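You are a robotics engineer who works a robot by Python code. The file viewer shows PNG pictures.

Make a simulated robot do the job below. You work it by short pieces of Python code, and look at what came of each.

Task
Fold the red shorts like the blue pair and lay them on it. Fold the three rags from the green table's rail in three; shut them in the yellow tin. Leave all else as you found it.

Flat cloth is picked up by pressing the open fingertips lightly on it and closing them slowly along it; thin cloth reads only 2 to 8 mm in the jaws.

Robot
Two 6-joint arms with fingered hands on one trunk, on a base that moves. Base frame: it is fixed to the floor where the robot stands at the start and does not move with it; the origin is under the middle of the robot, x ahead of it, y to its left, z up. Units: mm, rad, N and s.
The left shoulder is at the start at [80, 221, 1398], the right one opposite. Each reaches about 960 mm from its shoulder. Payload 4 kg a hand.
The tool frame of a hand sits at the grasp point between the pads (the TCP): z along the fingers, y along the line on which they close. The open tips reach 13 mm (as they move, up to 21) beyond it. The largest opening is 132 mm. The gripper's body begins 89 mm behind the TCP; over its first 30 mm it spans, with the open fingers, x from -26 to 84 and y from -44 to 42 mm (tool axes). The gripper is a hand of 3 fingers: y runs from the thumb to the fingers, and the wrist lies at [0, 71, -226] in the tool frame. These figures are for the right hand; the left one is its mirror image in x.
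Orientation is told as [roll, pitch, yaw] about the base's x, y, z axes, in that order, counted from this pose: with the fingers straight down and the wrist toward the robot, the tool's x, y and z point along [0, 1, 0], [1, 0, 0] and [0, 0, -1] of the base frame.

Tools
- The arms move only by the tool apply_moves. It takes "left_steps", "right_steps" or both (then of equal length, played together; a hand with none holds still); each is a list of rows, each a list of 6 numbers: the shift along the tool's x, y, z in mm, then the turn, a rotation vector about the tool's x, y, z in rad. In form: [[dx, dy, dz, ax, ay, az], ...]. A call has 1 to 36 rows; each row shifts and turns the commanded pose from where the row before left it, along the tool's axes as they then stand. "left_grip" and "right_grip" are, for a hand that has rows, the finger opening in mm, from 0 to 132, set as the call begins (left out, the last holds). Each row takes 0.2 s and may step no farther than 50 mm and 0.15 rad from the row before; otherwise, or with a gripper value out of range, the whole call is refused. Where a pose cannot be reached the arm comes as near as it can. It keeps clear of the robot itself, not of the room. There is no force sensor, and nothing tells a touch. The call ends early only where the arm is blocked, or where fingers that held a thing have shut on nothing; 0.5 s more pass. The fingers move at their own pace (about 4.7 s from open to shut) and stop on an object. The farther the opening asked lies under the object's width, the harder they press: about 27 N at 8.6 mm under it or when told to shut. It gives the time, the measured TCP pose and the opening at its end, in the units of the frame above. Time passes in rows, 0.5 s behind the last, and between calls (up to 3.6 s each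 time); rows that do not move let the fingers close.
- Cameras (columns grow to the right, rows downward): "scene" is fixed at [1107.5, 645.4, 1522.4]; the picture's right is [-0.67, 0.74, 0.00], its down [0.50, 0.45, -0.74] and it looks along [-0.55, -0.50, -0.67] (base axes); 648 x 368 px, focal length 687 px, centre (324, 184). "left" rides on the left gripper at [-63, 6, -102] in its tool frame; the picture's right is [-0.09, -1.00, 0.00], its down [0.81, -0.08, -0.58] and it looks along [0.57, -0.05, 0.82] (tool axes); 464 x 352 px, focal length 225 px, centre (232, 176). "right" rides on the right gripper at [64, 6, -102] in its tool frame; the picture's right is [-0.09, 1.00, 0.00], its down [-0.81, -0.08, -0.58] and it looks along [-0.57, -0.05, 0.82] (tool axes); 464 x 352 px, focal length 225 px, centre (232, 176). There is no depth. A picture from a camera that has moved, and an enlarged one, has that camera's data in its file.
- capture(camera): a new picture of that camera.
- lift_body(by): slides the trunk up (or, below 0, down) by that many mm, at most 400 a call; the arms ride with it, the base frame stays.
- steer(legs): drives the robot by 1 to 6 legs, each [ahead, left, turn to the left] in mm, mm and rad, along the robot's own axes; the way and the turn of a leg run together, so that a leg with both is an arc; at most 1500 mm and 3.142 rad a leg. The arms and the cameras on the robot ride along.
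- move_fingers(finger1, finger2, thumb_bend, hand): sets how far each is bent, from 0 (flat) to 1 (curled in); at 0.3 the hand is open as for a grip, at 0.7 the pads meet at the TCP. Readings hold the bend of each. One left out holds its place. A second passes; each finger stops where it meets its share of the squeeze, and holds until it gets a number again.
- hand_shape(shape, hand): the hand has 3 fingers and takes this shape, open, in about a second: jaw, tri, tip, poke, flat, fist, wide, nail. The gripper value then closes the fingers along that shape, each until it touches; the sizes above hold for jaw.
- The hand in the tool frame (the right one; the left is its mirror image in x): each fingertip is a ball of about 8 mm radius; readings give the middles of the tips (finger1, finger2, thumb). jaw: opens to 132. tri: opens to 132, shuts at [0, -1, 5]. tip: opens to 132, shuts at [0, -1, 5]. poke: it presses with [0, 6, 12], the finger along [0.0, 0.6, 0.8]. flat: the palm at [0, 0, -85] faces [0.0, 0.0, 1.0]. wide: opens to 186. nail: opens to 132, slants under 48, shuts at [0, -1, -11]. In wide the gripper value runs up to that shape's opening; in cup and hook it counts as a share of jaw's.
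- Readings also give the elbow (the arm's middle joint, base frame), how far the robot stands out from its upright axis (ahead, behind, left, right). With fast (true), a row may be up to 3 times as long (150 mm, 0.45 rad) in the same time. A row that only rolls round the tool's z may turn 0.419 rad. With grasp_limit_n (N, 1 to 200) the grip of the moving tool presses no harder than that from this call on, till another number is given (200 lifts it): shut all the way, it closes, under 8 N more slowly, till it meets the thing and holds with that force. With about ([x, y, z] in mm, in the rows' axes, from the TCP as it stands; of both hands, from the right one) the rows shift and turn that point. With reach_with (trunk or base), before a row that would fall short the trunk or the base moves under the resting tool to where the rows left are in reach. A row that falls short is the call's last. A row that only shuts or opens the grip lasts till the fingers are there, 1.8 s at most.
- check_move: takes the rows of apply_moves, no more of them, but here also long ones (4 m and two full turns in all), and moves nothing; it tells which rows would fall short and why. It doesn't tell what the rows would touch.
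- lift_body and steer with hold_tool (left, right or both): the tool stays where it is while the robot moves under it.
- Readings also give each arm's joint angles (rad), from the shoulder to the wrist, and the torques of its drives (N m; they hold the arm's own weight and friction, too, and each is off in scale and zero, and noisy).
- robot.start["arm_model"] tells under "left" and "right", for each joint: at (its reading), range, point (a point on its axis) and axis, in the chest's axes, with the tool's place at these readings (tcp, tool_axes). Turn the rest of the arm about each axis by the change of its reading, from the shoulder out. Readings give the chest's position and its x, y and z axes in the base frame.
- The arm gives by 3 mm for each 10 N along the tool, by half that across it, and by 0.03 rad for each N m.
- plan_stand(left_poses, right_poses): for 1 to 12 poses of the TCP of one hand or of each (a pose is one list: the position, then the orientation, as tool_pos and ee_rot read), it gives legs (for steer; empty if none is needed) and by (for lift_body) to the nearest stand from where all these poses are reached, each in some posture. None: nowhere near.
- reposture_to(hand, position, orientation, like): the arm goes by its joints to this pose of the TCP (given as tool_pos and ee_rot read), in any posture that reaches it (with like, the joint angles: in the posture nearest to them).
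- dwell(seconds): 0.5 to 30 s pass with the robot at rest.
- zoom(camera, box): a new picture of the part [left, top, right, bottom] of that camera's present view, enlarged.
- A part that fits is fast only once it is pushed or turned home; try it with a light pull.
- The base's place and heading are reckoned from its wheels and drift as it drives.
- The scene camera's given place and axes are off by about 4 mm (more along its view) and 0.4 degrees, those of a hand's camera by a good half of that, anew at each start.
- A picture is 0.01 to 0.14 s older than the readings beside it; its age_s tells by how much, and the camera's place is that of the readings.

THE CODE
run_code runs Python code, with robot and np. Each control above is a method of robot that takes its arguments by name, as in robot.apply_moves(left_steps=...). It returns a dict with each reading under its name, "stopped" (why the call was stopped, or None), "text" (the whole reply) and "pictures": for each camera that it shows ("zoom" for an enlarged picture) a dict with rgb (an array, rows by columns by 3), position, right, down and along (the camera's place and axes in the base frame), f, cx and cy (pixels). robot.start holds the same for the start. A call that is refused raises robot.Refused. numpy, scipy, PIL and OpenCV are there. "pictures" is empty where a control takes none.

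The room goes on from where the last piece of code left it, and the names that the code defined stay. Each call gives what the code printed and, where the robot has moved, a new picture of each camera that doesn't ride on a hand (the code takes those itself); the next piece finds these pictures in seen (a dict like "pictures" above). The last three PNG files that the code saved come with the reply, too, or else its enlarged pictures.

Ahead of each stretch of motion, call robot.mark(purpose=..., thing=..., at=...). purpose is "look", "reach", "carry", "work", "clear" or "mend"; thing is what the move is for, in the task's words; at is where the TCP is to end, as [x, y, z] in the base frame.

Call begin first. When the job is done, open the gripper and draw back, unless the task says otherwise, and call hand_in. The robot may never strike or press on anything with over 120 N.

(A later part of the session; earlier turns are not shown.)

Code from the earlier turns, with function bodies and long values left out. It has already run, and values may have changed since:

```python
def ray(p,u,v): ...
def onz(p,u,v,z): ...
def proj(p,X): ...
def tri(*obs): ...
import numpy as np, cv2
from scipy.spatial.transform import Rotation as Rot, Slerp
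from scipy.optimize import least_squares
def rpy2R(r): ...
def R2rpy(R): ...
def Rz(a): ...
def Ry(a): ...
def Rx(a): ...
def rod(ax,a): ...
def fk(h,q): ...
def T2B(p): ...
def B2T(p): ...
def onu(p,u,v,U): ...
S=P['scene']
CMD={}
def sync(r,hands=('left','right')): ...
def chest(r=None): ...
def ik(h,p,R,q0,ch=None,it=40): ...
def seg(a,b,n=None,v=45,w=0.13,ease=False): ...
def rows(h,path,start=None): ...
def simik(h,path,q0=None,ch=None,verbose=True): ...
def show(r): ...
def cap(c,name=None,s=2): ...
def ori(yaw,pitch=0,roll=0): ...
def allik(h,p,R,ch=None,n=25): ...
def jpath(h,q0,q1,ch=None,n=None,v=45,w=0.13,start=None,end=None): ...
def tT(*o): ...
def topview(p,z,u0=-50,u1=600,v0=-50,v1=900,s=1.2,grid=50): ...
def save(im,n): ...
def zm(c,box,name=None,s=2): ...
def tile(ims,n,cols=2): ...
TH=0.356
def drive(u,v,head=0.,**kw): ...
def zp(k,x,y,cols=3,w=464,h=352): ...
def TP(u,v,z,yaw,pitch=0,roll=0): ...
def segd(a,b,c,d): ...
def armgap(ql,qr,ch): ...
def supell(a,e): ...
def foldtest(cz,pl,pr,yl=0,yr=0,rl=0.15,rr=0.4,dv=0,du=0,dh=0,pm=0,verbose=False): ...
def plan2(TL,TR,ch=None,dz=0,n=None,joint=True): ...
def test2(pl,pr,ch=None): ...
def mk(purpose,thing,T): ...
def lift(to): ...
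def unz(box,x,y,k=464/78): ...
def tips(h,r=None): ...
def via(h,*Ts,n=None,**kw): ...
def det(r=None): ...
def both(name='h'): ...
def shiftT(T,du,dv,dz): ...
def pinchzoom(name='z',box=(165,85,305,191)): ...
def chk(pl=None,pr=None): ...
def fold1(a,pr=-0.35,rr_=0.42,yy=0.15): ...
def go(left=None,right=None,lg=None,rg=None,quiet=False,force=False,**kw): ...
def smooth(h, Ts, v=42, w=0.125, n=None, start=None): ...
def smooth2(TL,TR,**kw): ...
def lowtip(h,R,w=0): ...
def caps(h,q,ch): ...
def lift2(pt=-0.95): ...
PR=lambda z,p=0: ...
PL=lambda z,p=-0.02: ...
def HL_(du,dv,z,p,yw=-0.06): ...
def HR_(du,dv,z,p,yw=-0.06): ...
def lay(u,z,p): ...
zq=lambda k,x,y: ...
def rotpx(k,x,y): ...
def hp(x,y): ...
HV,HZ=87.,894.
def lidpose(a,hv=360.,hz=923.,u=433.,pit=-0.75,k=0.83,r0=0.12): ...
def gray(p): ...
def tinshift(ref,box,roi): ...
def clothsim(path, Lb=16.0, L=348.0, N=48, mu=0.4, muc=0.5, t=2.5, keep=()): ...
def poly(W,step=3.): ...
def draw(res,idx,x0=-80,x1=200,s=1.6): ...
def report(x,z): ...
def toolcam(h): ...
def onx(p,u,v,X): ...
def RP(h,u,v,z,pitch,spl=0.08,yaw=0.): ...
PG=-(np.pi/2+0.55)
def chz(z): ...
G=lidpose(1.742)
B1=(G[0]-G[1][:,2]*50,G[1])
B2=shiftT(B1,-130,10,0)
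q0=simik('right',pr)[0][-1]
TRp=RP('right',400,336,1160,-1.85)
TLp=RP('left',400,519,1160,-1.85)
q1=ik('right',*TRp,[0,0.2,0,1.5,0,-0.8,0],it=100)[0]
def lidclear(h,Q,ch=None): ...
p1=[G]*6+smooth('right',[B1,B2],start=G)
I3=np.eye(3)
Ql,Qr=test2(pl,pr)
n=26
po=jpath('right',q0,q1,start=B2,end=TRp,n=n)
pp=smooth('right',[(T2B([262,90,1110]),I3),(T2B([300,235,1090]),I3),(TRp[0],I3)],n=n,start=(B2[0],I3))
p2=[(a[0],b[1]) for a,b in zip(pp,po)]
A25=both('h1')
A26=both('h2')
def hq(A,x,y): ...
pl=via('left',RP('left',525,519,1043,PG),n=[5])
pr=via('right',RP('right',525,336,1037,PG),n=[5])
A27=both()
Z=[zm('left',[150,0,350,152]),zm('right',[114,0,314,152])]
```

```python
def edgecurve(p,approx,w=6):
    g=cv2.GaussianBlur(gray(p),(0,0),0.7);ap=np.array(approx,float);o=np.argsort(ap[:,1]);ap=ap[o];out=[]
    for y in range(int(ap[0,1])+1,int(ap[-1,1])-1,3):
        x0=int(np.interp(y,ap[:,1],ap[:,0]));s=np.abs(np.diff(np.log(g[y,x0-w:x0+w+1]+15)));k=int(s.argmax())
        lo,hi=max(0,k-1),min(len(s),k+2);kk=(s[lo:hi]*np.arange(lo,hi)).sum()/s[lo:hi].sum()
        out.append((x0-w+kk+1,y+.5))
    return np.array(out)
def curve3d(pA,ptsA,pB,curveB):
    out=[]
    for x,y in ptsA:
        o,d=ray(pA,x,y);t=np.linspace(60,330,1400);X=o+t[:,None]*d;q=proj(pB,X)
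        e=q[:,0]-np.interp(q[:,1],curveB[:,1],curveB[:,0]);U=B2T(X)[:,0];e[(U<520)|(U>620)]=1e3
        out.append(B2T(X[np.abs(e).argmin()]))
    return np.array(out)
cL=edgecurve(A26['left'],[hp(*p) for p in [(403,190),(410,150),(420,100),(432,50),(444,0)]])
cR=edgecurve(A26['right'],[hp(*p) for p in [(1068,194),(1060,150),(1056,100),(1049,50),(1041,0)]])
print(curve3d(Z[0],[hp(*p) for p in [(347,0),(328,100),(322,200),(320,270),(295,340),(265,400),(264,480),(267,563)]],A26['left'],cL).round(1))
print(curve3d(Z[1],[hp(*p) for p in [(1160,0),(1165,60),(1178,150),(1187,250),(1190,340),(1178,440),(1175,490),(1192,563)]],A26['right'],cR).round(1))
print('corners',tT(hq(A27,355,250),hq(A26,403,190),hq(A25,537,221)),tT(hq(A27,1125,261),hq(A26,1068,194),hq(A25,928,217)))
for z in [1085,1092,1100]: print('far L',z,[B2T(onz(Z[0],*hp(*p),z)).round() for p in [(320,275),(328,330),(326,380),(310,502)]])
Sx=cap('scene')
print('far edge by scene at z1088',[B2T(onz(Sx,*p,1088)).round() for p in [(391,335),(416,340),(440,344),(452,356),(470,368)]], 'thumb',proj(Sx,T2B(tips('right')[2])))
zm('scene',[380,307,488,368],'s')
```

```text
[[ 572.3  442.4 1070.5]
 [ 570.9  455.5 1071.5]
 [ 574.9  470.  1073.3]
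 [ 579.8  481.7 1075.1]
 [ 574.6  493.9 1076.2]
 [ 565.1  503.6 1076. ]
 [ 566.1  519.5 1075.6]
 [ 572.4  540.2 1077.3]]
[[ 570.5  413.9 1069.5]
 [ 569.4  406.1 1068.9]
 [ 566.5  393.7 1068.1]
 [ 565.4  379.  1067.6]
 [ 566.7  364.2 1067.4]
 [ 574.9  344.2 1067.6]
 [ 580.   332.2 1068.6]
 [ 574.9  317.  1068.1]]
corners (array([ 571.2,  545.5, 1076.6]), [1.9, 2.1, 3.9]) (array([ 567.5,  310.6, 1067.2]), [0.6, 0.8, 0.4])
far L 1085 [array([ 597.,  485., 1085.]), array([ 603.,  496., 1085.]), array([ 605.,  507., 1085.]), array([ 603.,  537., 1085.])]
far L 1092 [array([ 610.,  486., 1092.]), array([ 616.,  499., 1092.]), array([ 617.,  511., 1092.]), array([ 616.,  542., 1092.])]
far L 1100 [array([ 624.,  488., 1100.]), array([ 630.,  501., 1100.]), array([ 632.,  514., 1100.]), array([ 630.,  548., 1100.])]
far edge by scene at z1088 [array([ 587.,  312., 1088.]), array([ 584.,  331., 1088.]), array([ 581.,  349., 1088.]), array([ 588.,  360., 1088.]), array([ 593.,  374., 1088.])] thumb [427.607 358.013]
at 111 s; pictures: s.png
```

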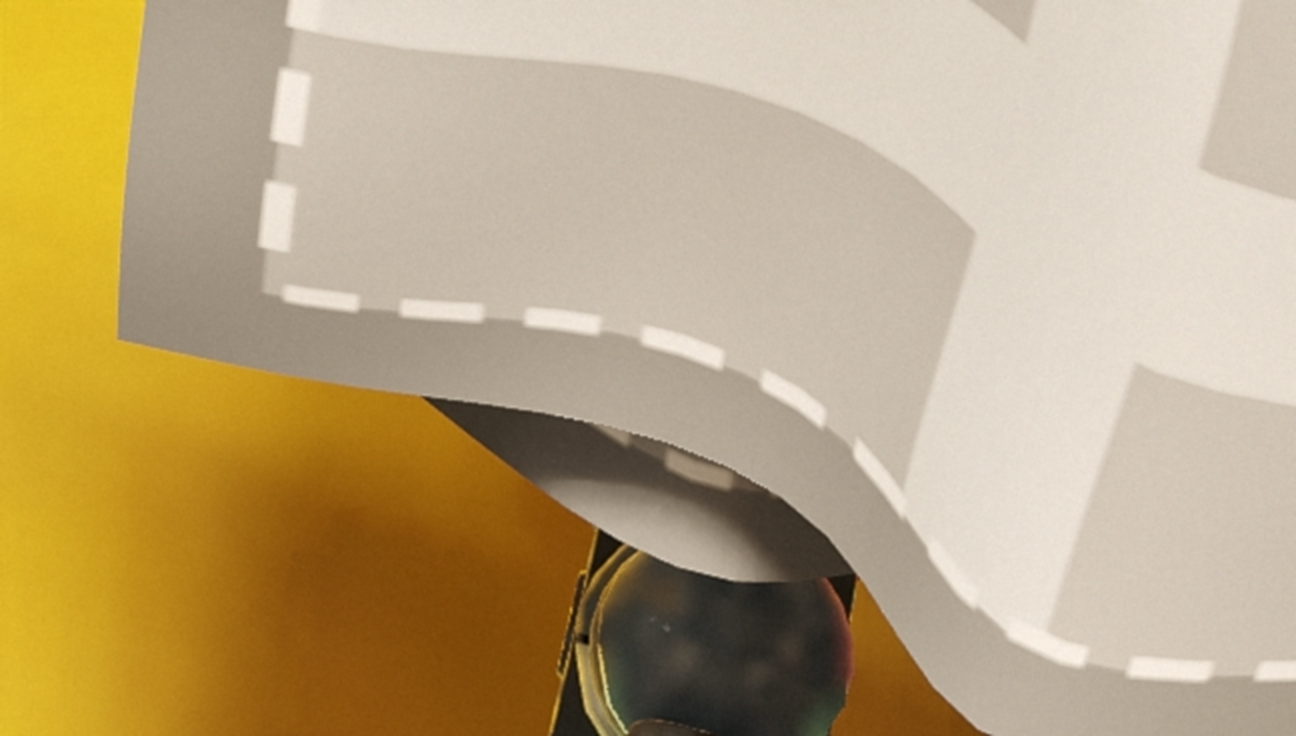

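```python
def TB(h,u,v,z,w,pitch=PG,**kw):
    R=RP(h,0,0,0,pitch,**kw)[1];return (T2B([u,v,z])-R@np.array([0,-(9+w/2),4.]),R)
pl=via('left',TB('left',581,519,1052,44),TB('left',581,519,1085,44),TB('left',568,519,1087,44),n=[3,4,3])
pr=via('right',TB('right',594,336,1045,44),TB('right',594,336,1074,44),TB('right',568,336,1079,44),n=[3,4,3])
test2(pl,pr)
r=go(pl,pr);det();A28=both();Z=pinchzoom(box=(150,80,320,209))
```

```text
left n 10 maxerr 0.1 minmarg [1.76 1.58 1.17 2.71 1.54 2.89] maxstep 0.04 end [-0.1   0.48  0.    1.4  -0.1  -0.46  0.06]
right n 10 maxerr 0.2 minmarg [1.57 1.54 1.01 2.12 1.55 2.3 ] maxstep 0.06 end [-0.3   0.54  0.    1.27 -0.53 -0.46  0.48]
gap [29. 29. 30. 30. 30. 31. 31. 30. 30. 29.]
t 113.5 stopped None chest [-9.2, 227.5, 1299.6]
left T [ 549.4  518.7 1110.3] err [ 1.  -0.6 -1. ] rot err [ 0.001 -0.002  0.003] w 43.7 q [-0.11  0.48  0.    1.42 -0.12 -0.47  0.08]
right T [ 547.6  335.7 1104.4] err [-0.8 -0.   1.1] rot err [ 0.002 -0.001  0.003] w 44.5 q [-0.3   0.53  0.    1.31 -0.51 -0.47  0.46]
left tips [[537.6, 506.5, 1138.6], [538.6, 530.8, 1138.9], [569.5, 518.4, 1085.8]] [0.57, 0.57, 0.57] tq [0.37, 16.56, 0.67, 5.63, 0.04, 1.13, 0.09]
right tips [[535.8, 347.1, 1131.9], [538.1, 324.4, 1131.8], [567.5, 335.8, 1079.6]] [0.57, 0.57, 0.56] tq [-2.8, 20.25, -1.53, 5.74, -0.19, 0.94, -0.15]
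at 114 s; pictures: scene, h.png, z.png
```

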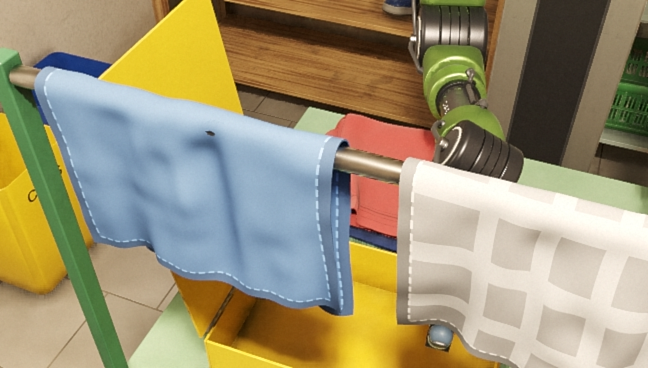

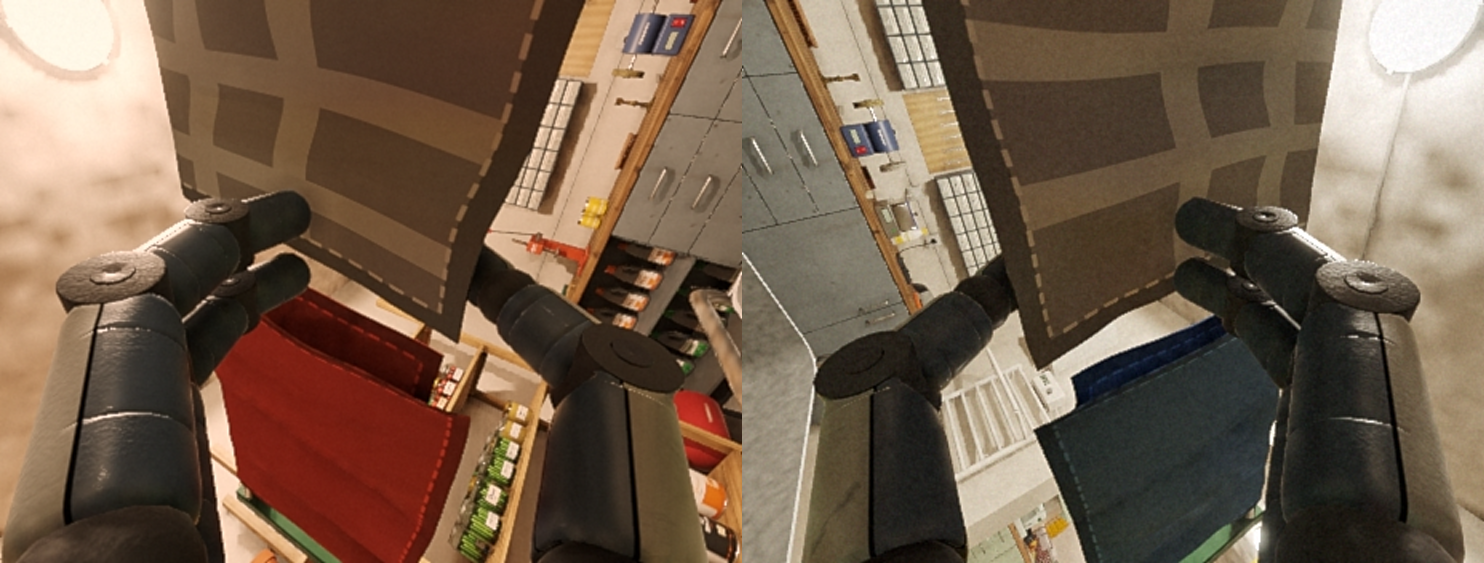

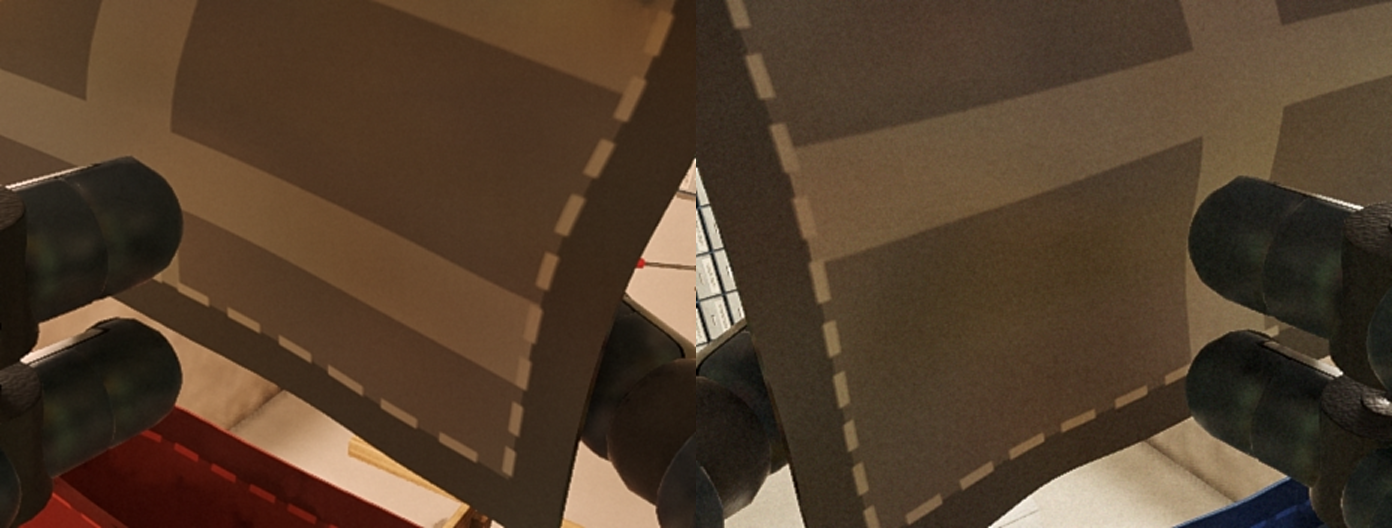

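```python
zs=zm('scene',[380,300,488,361],'s',1.5)
print(proj(zs,T2B(tips('right')[2]))*1.5)
```

```text
[424.989 283.921]
at 114 s; pictures: s.png
```

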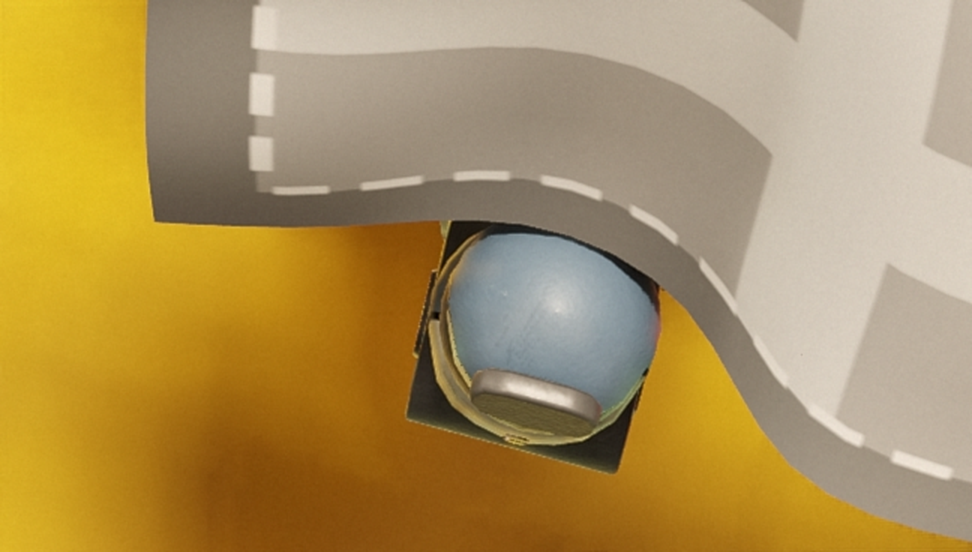

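```python
mk('mend','checked rag',TB('right',563,336,1070,44))
r=go(None,via('right',TB('right',562,336,1069,44),n=[3])+[TB('right',562,336,1069,44)]*2);det()
zs=zm('scene',[380,300,488,361],'s',1.5);A29=both()
```

```text
t 115.1 stopped None chest [-9.3, 227.5, 1299.6]
left T [ 549.3  518.8 1110.2] err [ 0.9 -0.5 -1.1] rot err [ 0.001 -0.002  0.003] w 43.7 q [-0.11  0.48  0.    1.42 -0.12 -0.47  0.08]
right T [ 541.9  335.9 1093.9] err [-0.5  0.2  0.6] rot err [ 0.001 -0.001  0.004] w 44.5 q [-0.3   0.51  0.    1.31 -0.54 -0.45  0.48]
left tips [[537.5, 506.5, 1138.5], [538.5, 530.8, 1138.8], [569.4, 518.4, 1085.7]] [0.57, 0.57, 0.57] tq [0.65, 16.67, 0.63, 5.84, 0.07, 0.99, 0.09]
right tips [[530.0, 347.3, 1121.4], [532.3, 324.7, 1121.3], [561.7, 336.0, 1069.1]] [0.57, 0.57, 0.56] tq [-2.85, 19.95, -1.45, 6.82, -0.15, 0.9, -0.15]
at 116 s; pictures: scene, s.png, h.png
```

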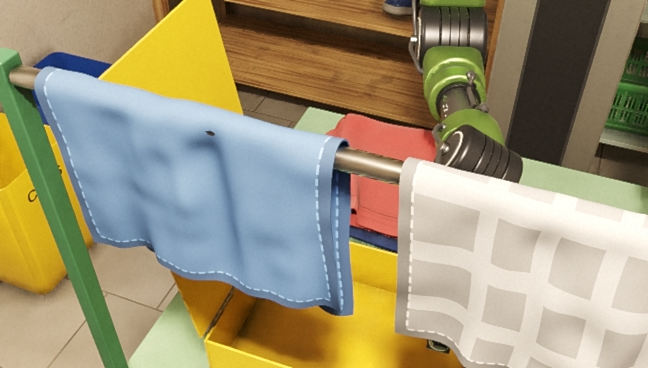

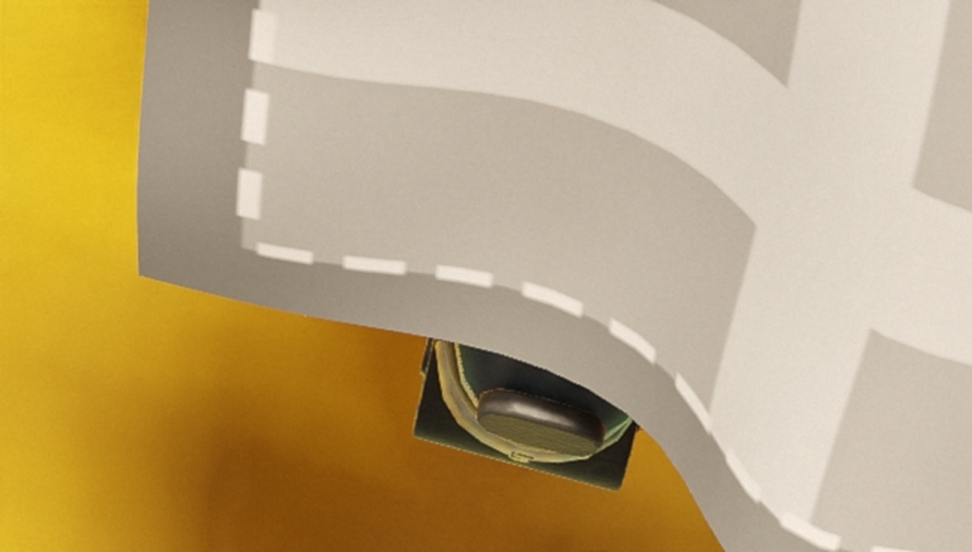

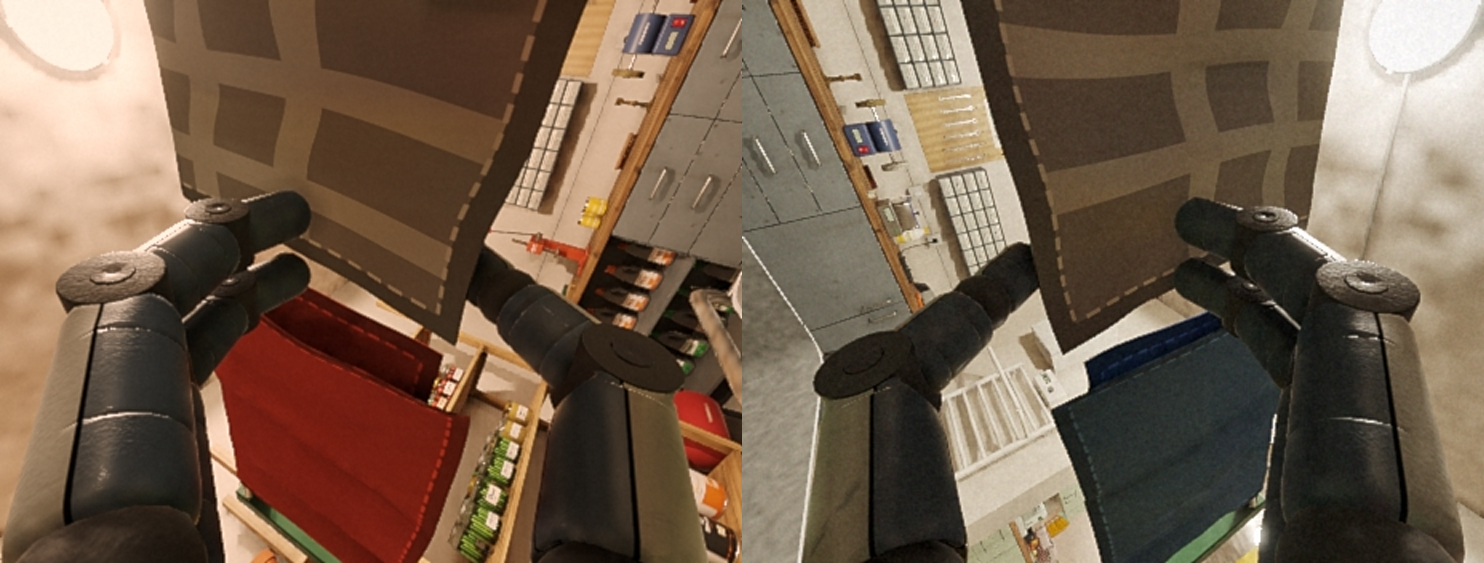

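```python
mk('reach','checked rag',TB('right',553,336,1080,0))
r=go(via('left',TB('left',557,519,1088,44),n=[3]),via('right',TB('right',555,336,1072,44),TB('right',553,336,1080,44),n=[1,2]),quiet=True)
pl=via('left',TB('left',556,519,1088,2),n=[8]);pr=via('right',TB('right',553,336,1080,2),n=[8])
r=go(pl+[pl[-1]]*2,pr+[pr[-1]]*2,lg=0,rg=0,grasp_limit_n=12);det();A30=both();Z=pinchzoom(box=(150,80,320,209));zs=zm('scene',[380,300,488,361],'s',1.2)
```

```text
t 119.4 stopped None chest [-9.3, 227.5, 1299.6]
left T [ 548.6  519.3 1093.4] err [ 1.2  0.  -1. ] rot err [ 0.001 -0.002  0.001] w 0.0 q [-0.11  0.46  0.    1.38 -0.13 -0.42  0.09]
right T [ 544.   336.1 1087.1] err [-0.4  0.4  0.7] rot err [ 0.002 -0.001  0.003] w 0.0 q [-0.3   0.51  0.    1.28 -0.56 -0.44  0.51]
left tips [[550.9, 507.0, 1102.4], [552.0, 530.6, 1101.3], [555.8, 518.8, 1090.9]] [0.7, 0.71, 0.7] tq [0.67, 16.36, 0.66, 5.65, 0.16, 0.99, 0.2]
right tips [[546.6, 347.9, 1092.6], [548.8, 324.7, 1093.4], [553.2, 336.2, 1081.9]] [0.71, 0.71, 0.7] tq [-2.35, 20.76, -1.56, 6.03, -0.1, 0.77, -0.19]
at 120 s; pictures: scene, h.png, z.png, s.png
```

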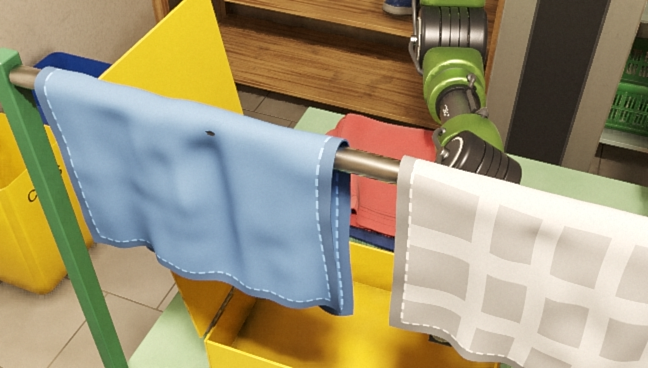

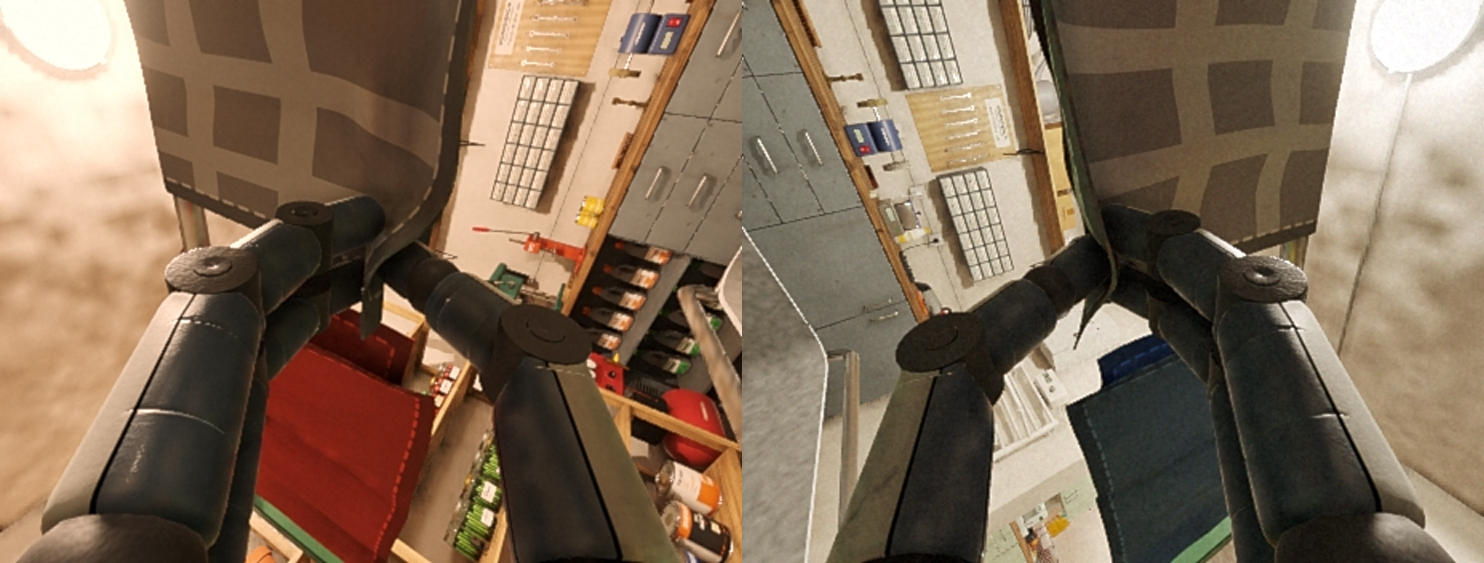

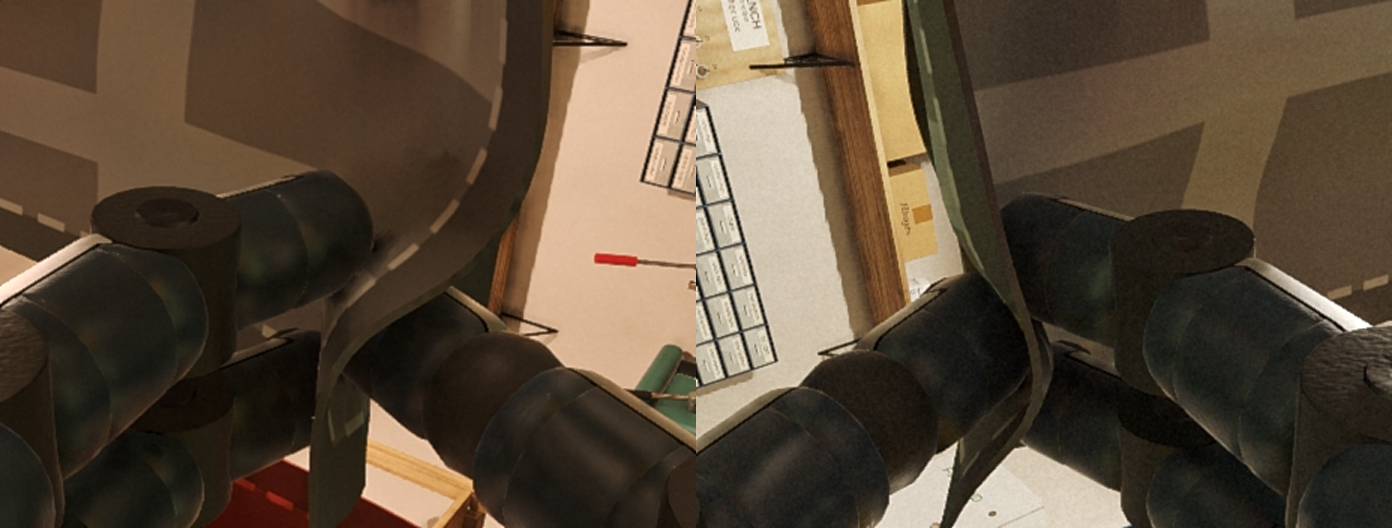

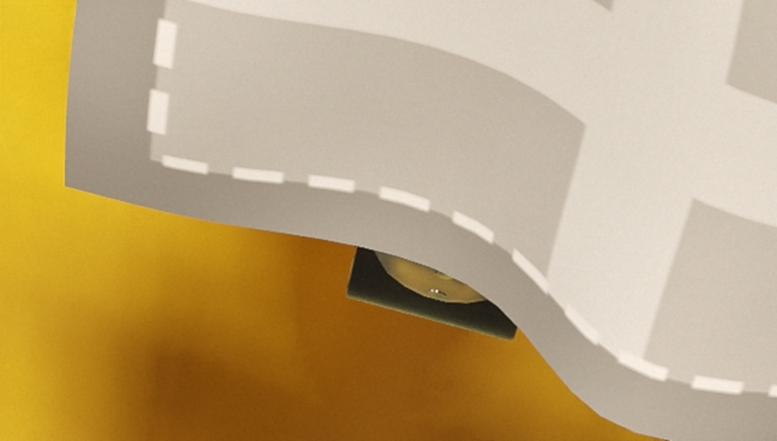

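```python
mk('carry','checked rag',RP('right',310,336,1280,-1.55))
pl,pr=smooth2([RP('left',480,519,1115,-2.0),RP('left',410,519,1185,-1.8)],[RP('right',480,336,1111,-2.0),RP('right',410,336,1183,-1.8)],v=25)
r=go(pl,pr);det();A31=both()
```

```text
t 121.7 stopped None chest [-10.0, 227.2, 1299.6]
left T [ 411.1  519.  1183.5] err [ 1.1 -0.  -1.5] rot err [ 0.001 -0.002  0.005] w 0.0 q [-0.15  0.33  0.    2.14 -0.08 -1.37  0.04]
right T [ 409.7  335.3 1183.6] err [-0.3 -0.7  0.6] rot err [0.005 0.002 0.001] w 0.0 q [-0.39  0.38  0.    2.05 -0.28 -1.36  0.19]
left tips [[416.1, 506.6, 1191.3], [416.7, 530.3, 1189.9], [417.1, 518.4, 1178.9]] [0.7, 0.71, 0.7] tq [0.74, 12.63, 0.56, 4.16, 0.09, 1.13, 0.07]
right tips [[414.0, 347.2, 1188.1], [416.3, 324.0, 1188.0], [416.3, 335.7, 1177.0]] [0.72, 0.72, 0.7] tq [-2.29, 16.54, -1.5, 4.15, -0.06, 0.98, -0.14]
at 122 s; pictures: scene, h.png
```

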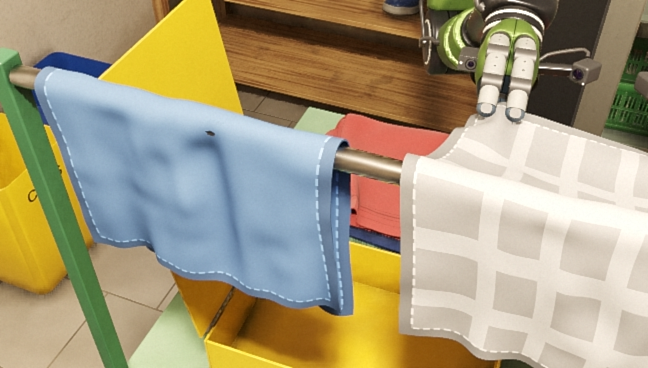

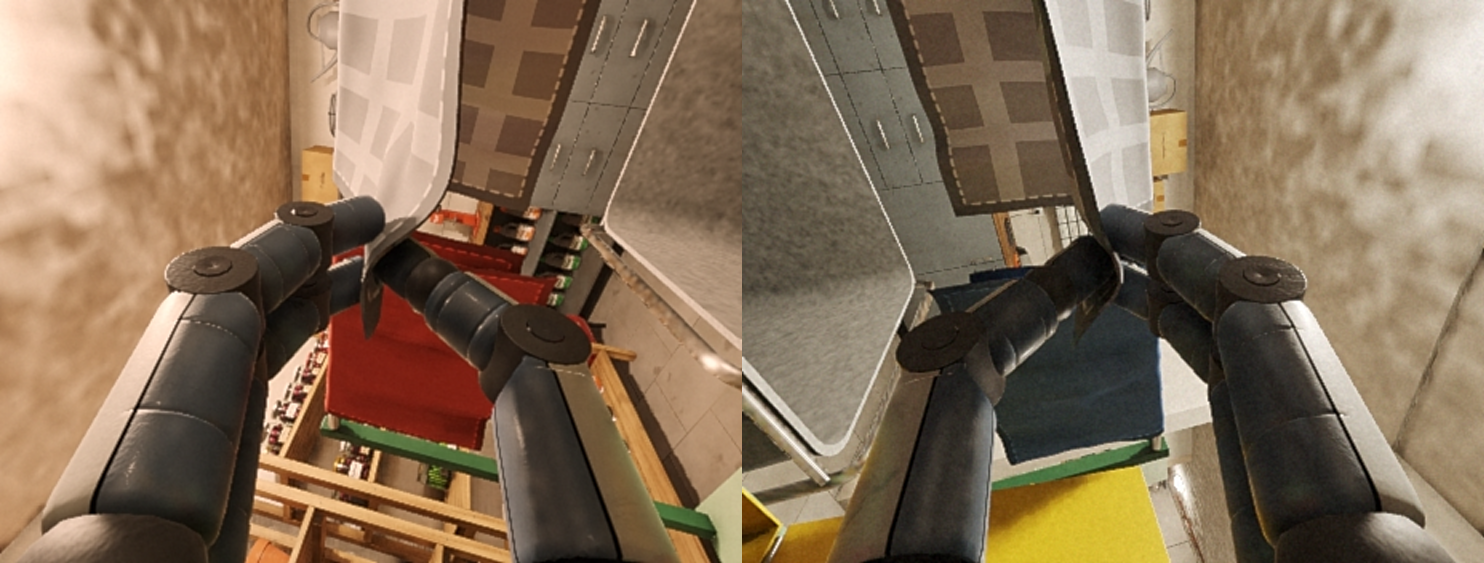

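```python
lift(1385)
pl=via('left',RP('left',305,519,1280,-1.58),n=[8]);pr=via('right',RP('right',305,336,1279,-1.58),n=[8])
test2(pl,pr)
r=go(pl,pr);det();A32=both()
```

```text
left n 8 maxerr 0.0 minmarg [1.68 1.46 0.1  2.77 0.1  2.96] maxstep 0.07 end [-0.19  0.32  0.    2.47 -0.09 -1.91  0.04]
right n 8 maxerr 0.0 minmarg [1.37 1.52 0.22 2.53 0.14 2.81] maxstep 0.07 end [-0.5   0.37  0.    2.35 -0.33 -1.87  0.17]
gap [28. 28. 28. 28. 28. 28. 28. 28.]
t 127.0 stopped None chest [-10.1, 227.3, 1384.9]
left T [ 306.6  519.5 1279.8] err [ 1.6  0.5 -0.2] rot err [ 0.    -0.002 -0.001] w 0.0 q [-0.2   0.32  0.    2.48 -0.1  -1.91  0.04]
right T [ 305.9  336.8 1278.6] err [ 0.9  0.8 -0.4] rot err [-0.004  0.004  0.004] w 0.0 q [-0.5   0.37  0.    2.37 -0.33 -1.88  0.16]
left tips [[313.2, 507.1, 1286.4], [313.6, 530.8, 1284.8], [311.4, 518.9, 1274.0]] [0.7, 0.71, 0.7] tq [0.4, 10.72, 0.45, 2.81, 0.08, 0.85, 0.1]
right tips [[311.0, 348.7, 1281.9], [313.3, 325.5, 1281.6], [310.9, 337.1, 1270.7]] [0.72, 0.72, 0.7] tq [-3.05, 14.75, -1.55, 2.85, -0.17, 0.79, -0.25]
at 127 s; pictures: scene, h.png
```

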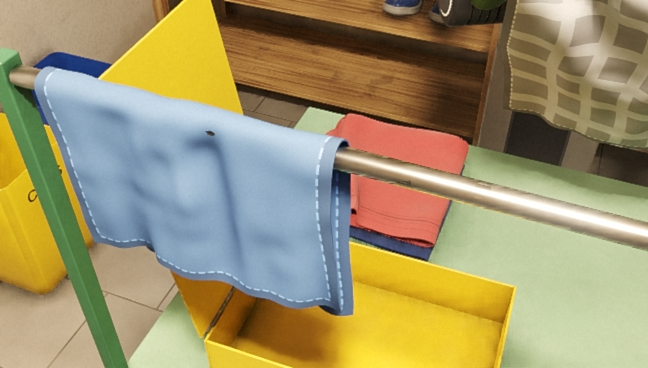

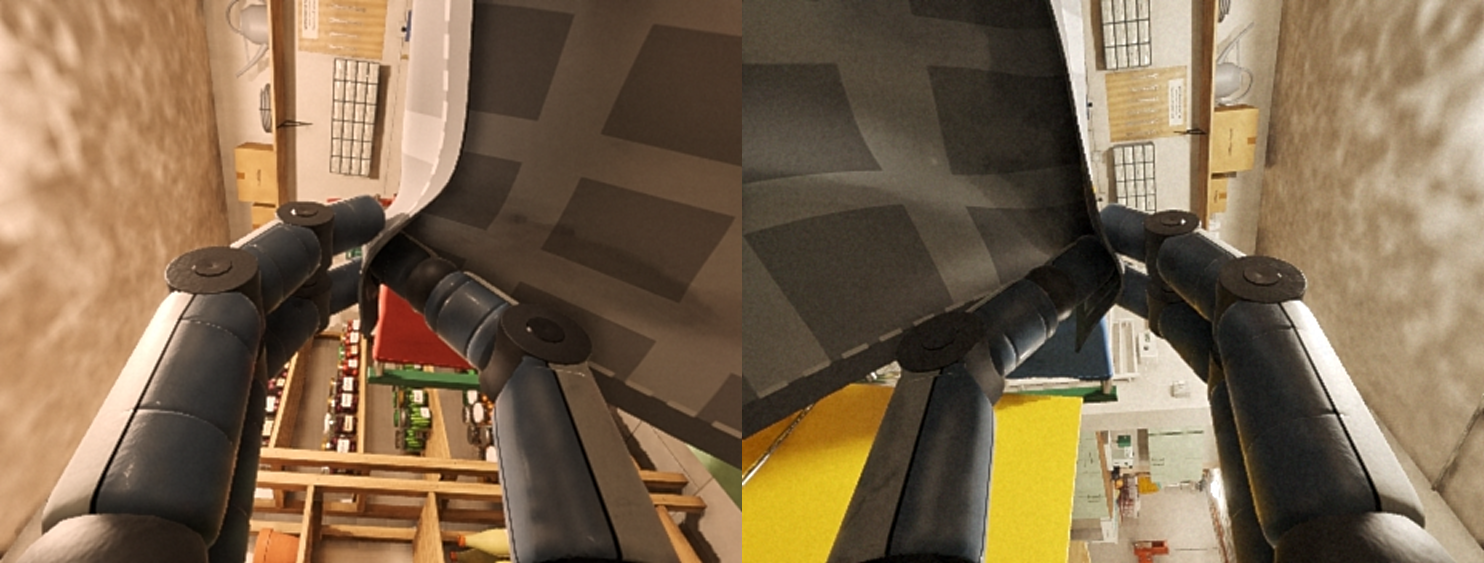

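```python
VL,VR=340,157
def PP(u,z,p,vl=None,vr=None): return RP('left',u,vl or VL,z,p),RP('right',u,vr or VR,z,p)
T=PP(450,1272,-1.45);mk('carry','checked rag',T[1])
pl=seg(CMD['left'],T[0],14,ease=True);pr=seg(CMD['right'],T[1],14,ease=True)
Ql,Qr=test2(pl,pr);print(lidclear('right',Qr))
r=go(pl,pr);det();A33=both();Sa=cap('scene','s',2)
```

```text
left n 14 maxerr 0.2 minmarg [1.39 1.46 0.12 2.6  0.1  2.74] maxstep 0.06 end [-0.47  0.71  0.    1.76 -0.27 -1.75  0.26]
right n 14 maxerr 0.2 minmarg [1.4  1.53 0.22 2.55 0.13 2.84] maxstep 0.05 end [ 0.03  0.61  0.    1.97  0.09 -1.83 -0.05]
gap [28. 28. 28. 28. 28. 28. 28. 28. 28. 28. 28. 28. 28. 28.]
[277, 265, 251, 234, 217, 199, 181, 163, 146, 131, 117, 106, 97, 90]
t 131.1 stopped None chest [-8.6, 226.3, 1384.9]
left T [ 450.1  339.6 1272.7] err [ 0.1 -0.4  0.7] rot err [-0.003 -0.    -0.002] w 0.0 q [-0.48  0.7   0.    1.78 -0.27 -1.76  0.26]
right T [ 451.   158.3 1272.1] err [1.  1.3 0.1] rot err [-0.002 -0.001  0.004] w 0.0 q [ 0.03  0.61  0.    1.99  0.09 -1.84 -0.06]
left tips [[457.5, 327.2, 1278.4], [457.7, 350.9, 1276.7], [454.5, 338.9, 1267.7]] [0.7, 0.71, 0.7] tq [0.77, 17.53, 0.68, 4.22, -0.02, 0.72, 0.08]
right tips [[456.5, 170.2, 1274.7], [458.8, 147.0, 1274.1], [455.0, 158.6, 1263.7]] [0.72, 0.72, 0.7] tq [-3.16, 18.98, -1.24, 3.84, 0.07, 0.67, -0.15]
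at 132 s; pictures: scene, h.png, s.png
```

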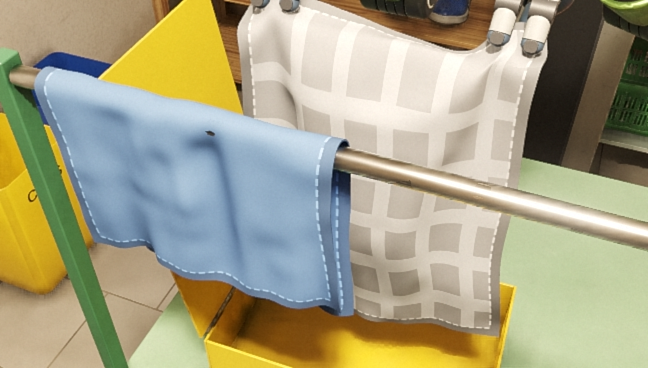

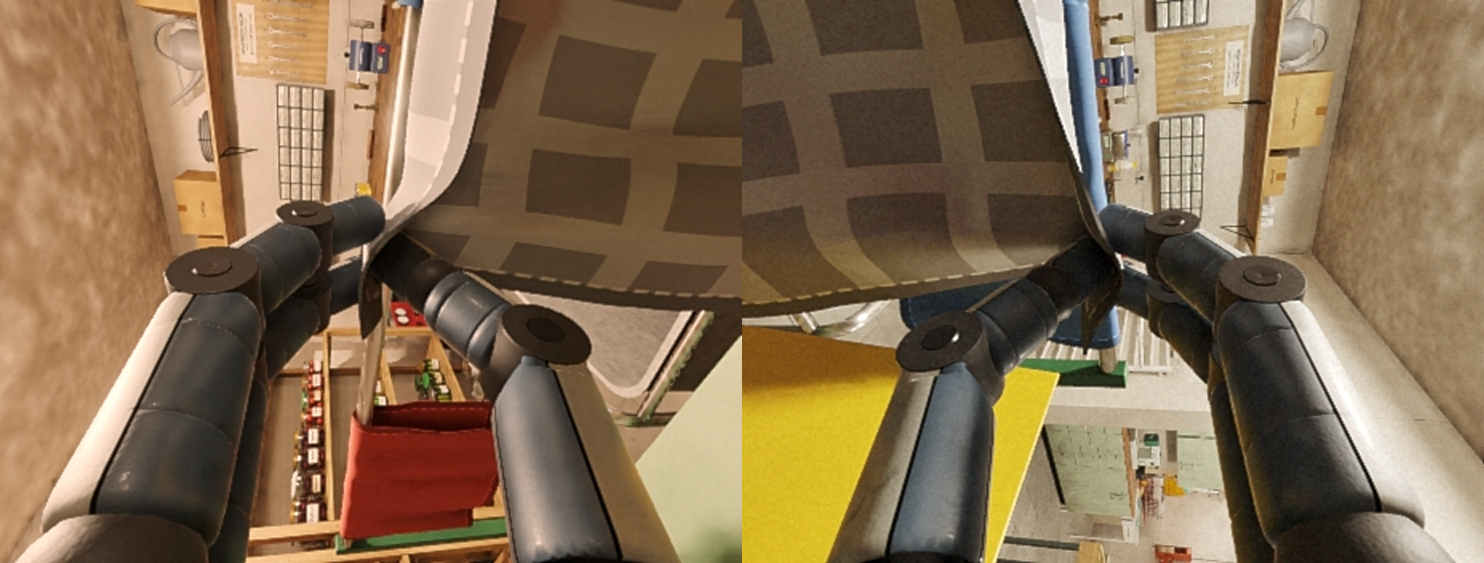

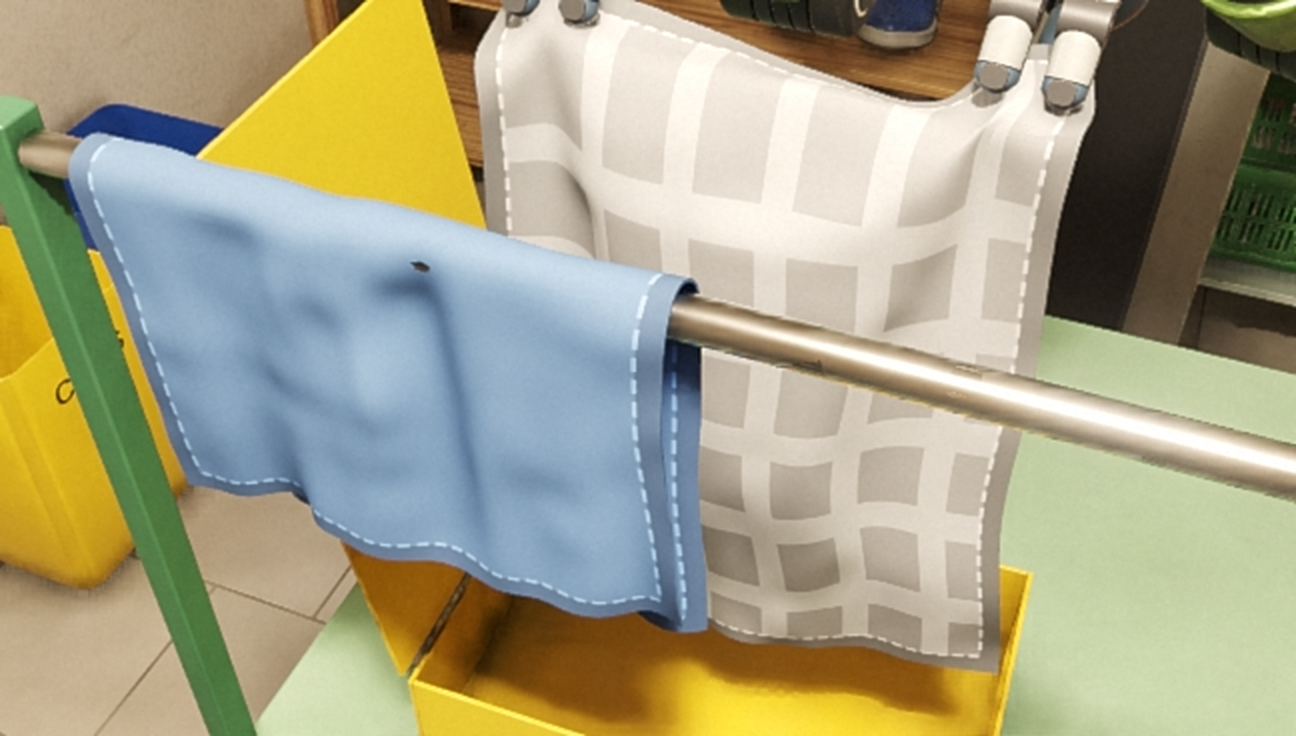

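```python
COR=[((336.5,394,893),(515.5,286.5)),((532,91,893),(205,343.5)),((567.5,335.8,1079.6),(441.4,336.7)),((457.5,327.2,1278.4),(498.5,34)),((457.7,350.9,1276.7),(533,43)),
     ((244.4,241.4,1093.1),(429,79)),((244,266.3,1090),(450,85)),((238.9,106.5,1093.1),(317,52)),((236,82.5,1086.2),(299,51))]
SC={'x':np.zeros(6)}
def fixs(p,x=None):
    x=SC['x'] if x is None else x
    R=Rot.from_rotvec(x[3:]/1000).as_matrix();q=dict(p);q['position']=np.array(p['position'])+x[:3]
    for k in ['right','down','along']: q[k]=R@np.array(p[k])
    return q
def fitscene(COR):
    f=lambda x:np.r_[np.concatenate([proj(fixs(S,x),T2B(X))-px for X,px in COR]),x[:3]/8,x[3:]/10]
    s=least_squares(f,np.zeros(6));SC['x']=s.x;print(s.x.round(1),s.fun[:-6].round(1))
fitscene(COR)
Sb=cap('scene');print('change since',np.abs(gray(Sb)-gray(Sa))[250:340,360:500].mean())
def onv(p,u,v,V):
    o,d=ray(p,u,v);o=B2T(o);d=d@Rz(TH);return o+d*(V-o[1])/d[1]
zs=zm('scene',[340,270,540,368],'s',1.6)
for U in [450,465,480]: print(U,onu(fixs(Sa),498.5,336,U),onu(fixs(Sa),400,323,U))
```

```text
[  3.8 -16.5  -2.8   3.9  -0.7 -16.1] [ 2.2  3.4  0.9  0.4 -1.7 -2.2  0.5  1.   0.4  0.7 -1.4 -2.  -0.8 -1.4 -0.1 -0.4  0.1  0.6]
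change since 1.3607143
450 [450.    382.821 946.624] [450.    282.821 919.514]
465 [465.    382.155 966.051] [465.    285.545 939.861]
480 [480.    381.489 985.478] [480.    288.27  960.207]
at 132 s; pictures: s.png
```

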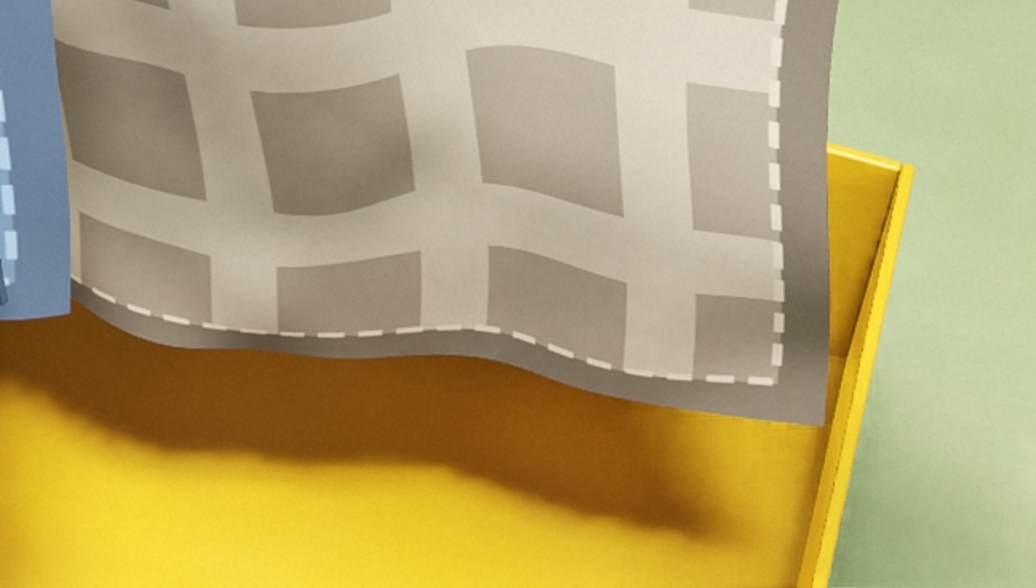

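```python
def report(x,z,L=342,g=18):
    sgn=np.sign(np.diff(x));ext=[i+1 for i in range(len(sgn)-1) if sgn[i]!=sgn[i+1]]
    return 'grip %.0f'%x[0],'folds',[(round(x[i]),round(g+L*i/(len(x)-1))) for i in ext],'end %.0f'%x[-1],'h %.0f'%z.max()
ims=[]
for Lb,mu,W in [(12,0.4,[(112,346,1.3),(-4,224,1.0),(122,112,0.9),(16,36,0.4)]),(18,0.4,[(112,346,1.3),(-4,224,1.0),(122,112,0.9),(16,36,0.4)]),(18,0.15,[(112,346,1.3),(-4,224,1.0),(122,112,0.9),(16,36,0.4)]),(24,0.4,[(112,346,1.3),(-4,224,1.0),(122,112,0.9),(16,36,0.4)])]:
    pa,idx=poly(W);res=clothsim(pa,Lb,L=342,mu=mu);ims.append(draw(res,idx));print(Lb,mu,report(*res[-1]))
tile(ims,'sim',len(ims))
```

```text
12 0.4 ('grip 16', 'folds', [(104, 125), (-6, 239)], 'end 111', 'h 36')
18 0.4 ('grip 16', 'folds', [(104, 125), (1, 239)], 'end 114', 'h 36')
18 0.15 ('grip 16', 'folds', [(104, 125), (5, 239)], 'end 123', 'h 36')
24 0.4 ('grip 16', 'folds', [(107, 125), (5, 246)], 'end 116', 'h 36')
at 132 s; pictures: sim.png
```

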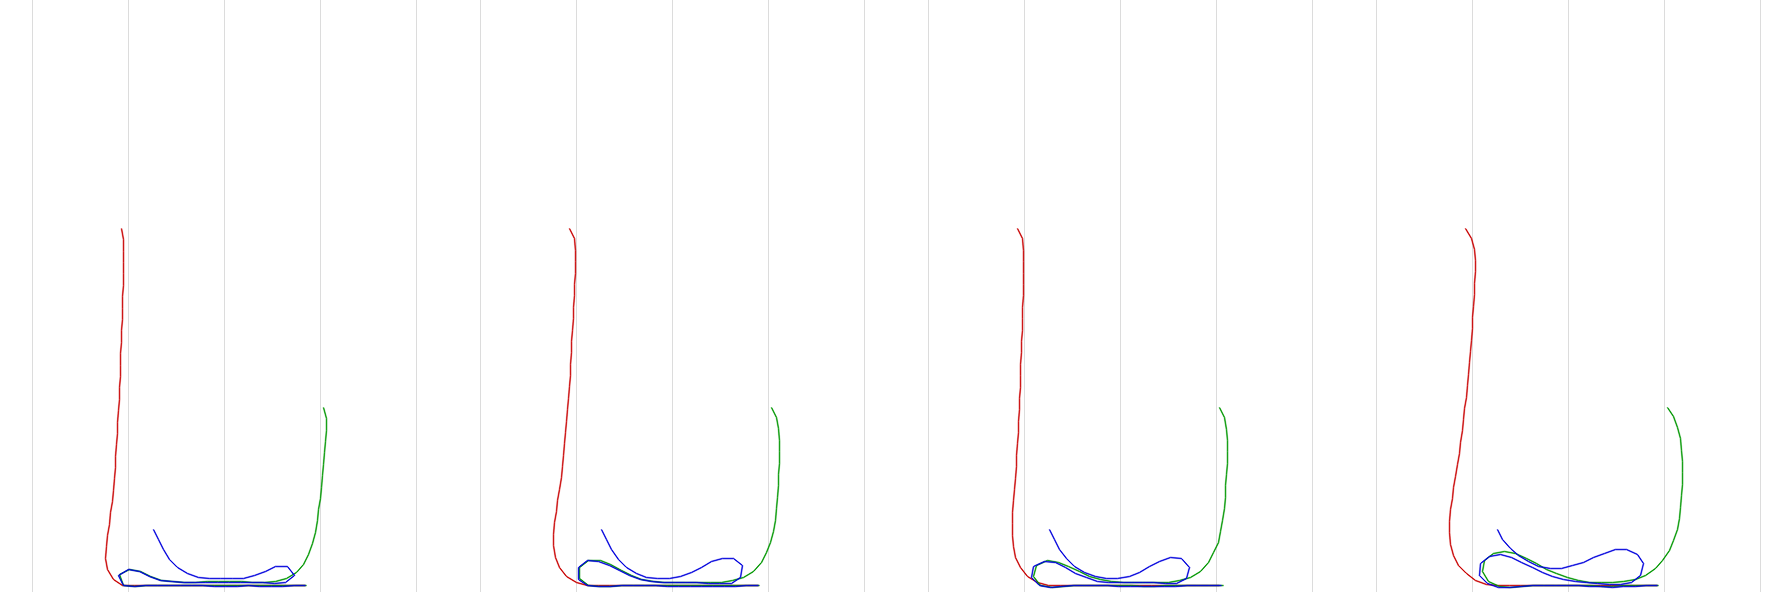

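```python
VL,VR=338,155;DZL=-9
def PP(u,z,p,dzl=None):
    d=DZL if dzl is None else dzl
    # the skew is along the cloth as it leaves the jaws
    return RP('left',u,VL,z+d/2,p),RP('right',u,VR,z-d/2,p)
mk('work','checked rag',PP(404,862,-0.38)[1])
T=PP(490,1185,-1.3)
pl=seg(CMD['left'],T[0],9,ease=True);pr=seg(CMD['right'],T[1],9,ease=True)
Ql,Qr=test2(pl,pr);print(lidclear('right',Qr))
r=go(pl,pr);Sa=cap('scene','s',2)
```

```text
left n 9 maxerr 0.2 minmarg [1.4  1.45 0.81 2.61 0.26 2.71] maxstep 0.03 end [-0.43  0.71  0.    1.53 -0.18 -1.66  0.29]
right n 9 maxerr 0.2 minmarg [1.84 1.55 0.61 2.78 0.18 2.94] maxstep 0.03 end [ 0.03  0.62  0.    1.74  0.08 -1.76 -0.06]
gap [28. 28. 28. 28. 28. 28. 29. 29. 29.]
[88, 84, 81, 77, 73, 70, 67, 65, 63]
t 134.2 stopped None chest [-8.4, 226.4, 1384.9]
left T [ 490.5  337.9 1181.2] err [ 0.5 -0.1  0.7] rot err [ 0.     0.003 -0.   ] w 0.0 q [-0.44  0.71  0.    1.54 -0.19 -1.67  0.3 ]
right T [ 490.6  156.2 1189.2] err [ 0.6  1.2 -0.3] rot err [-0.001  0.003  0.006] w 0.0 q [ 0.03  0.61  0.    1.76  0.09 -1.78 -0.07]
at 134 s; pictures: scene, s.png
```

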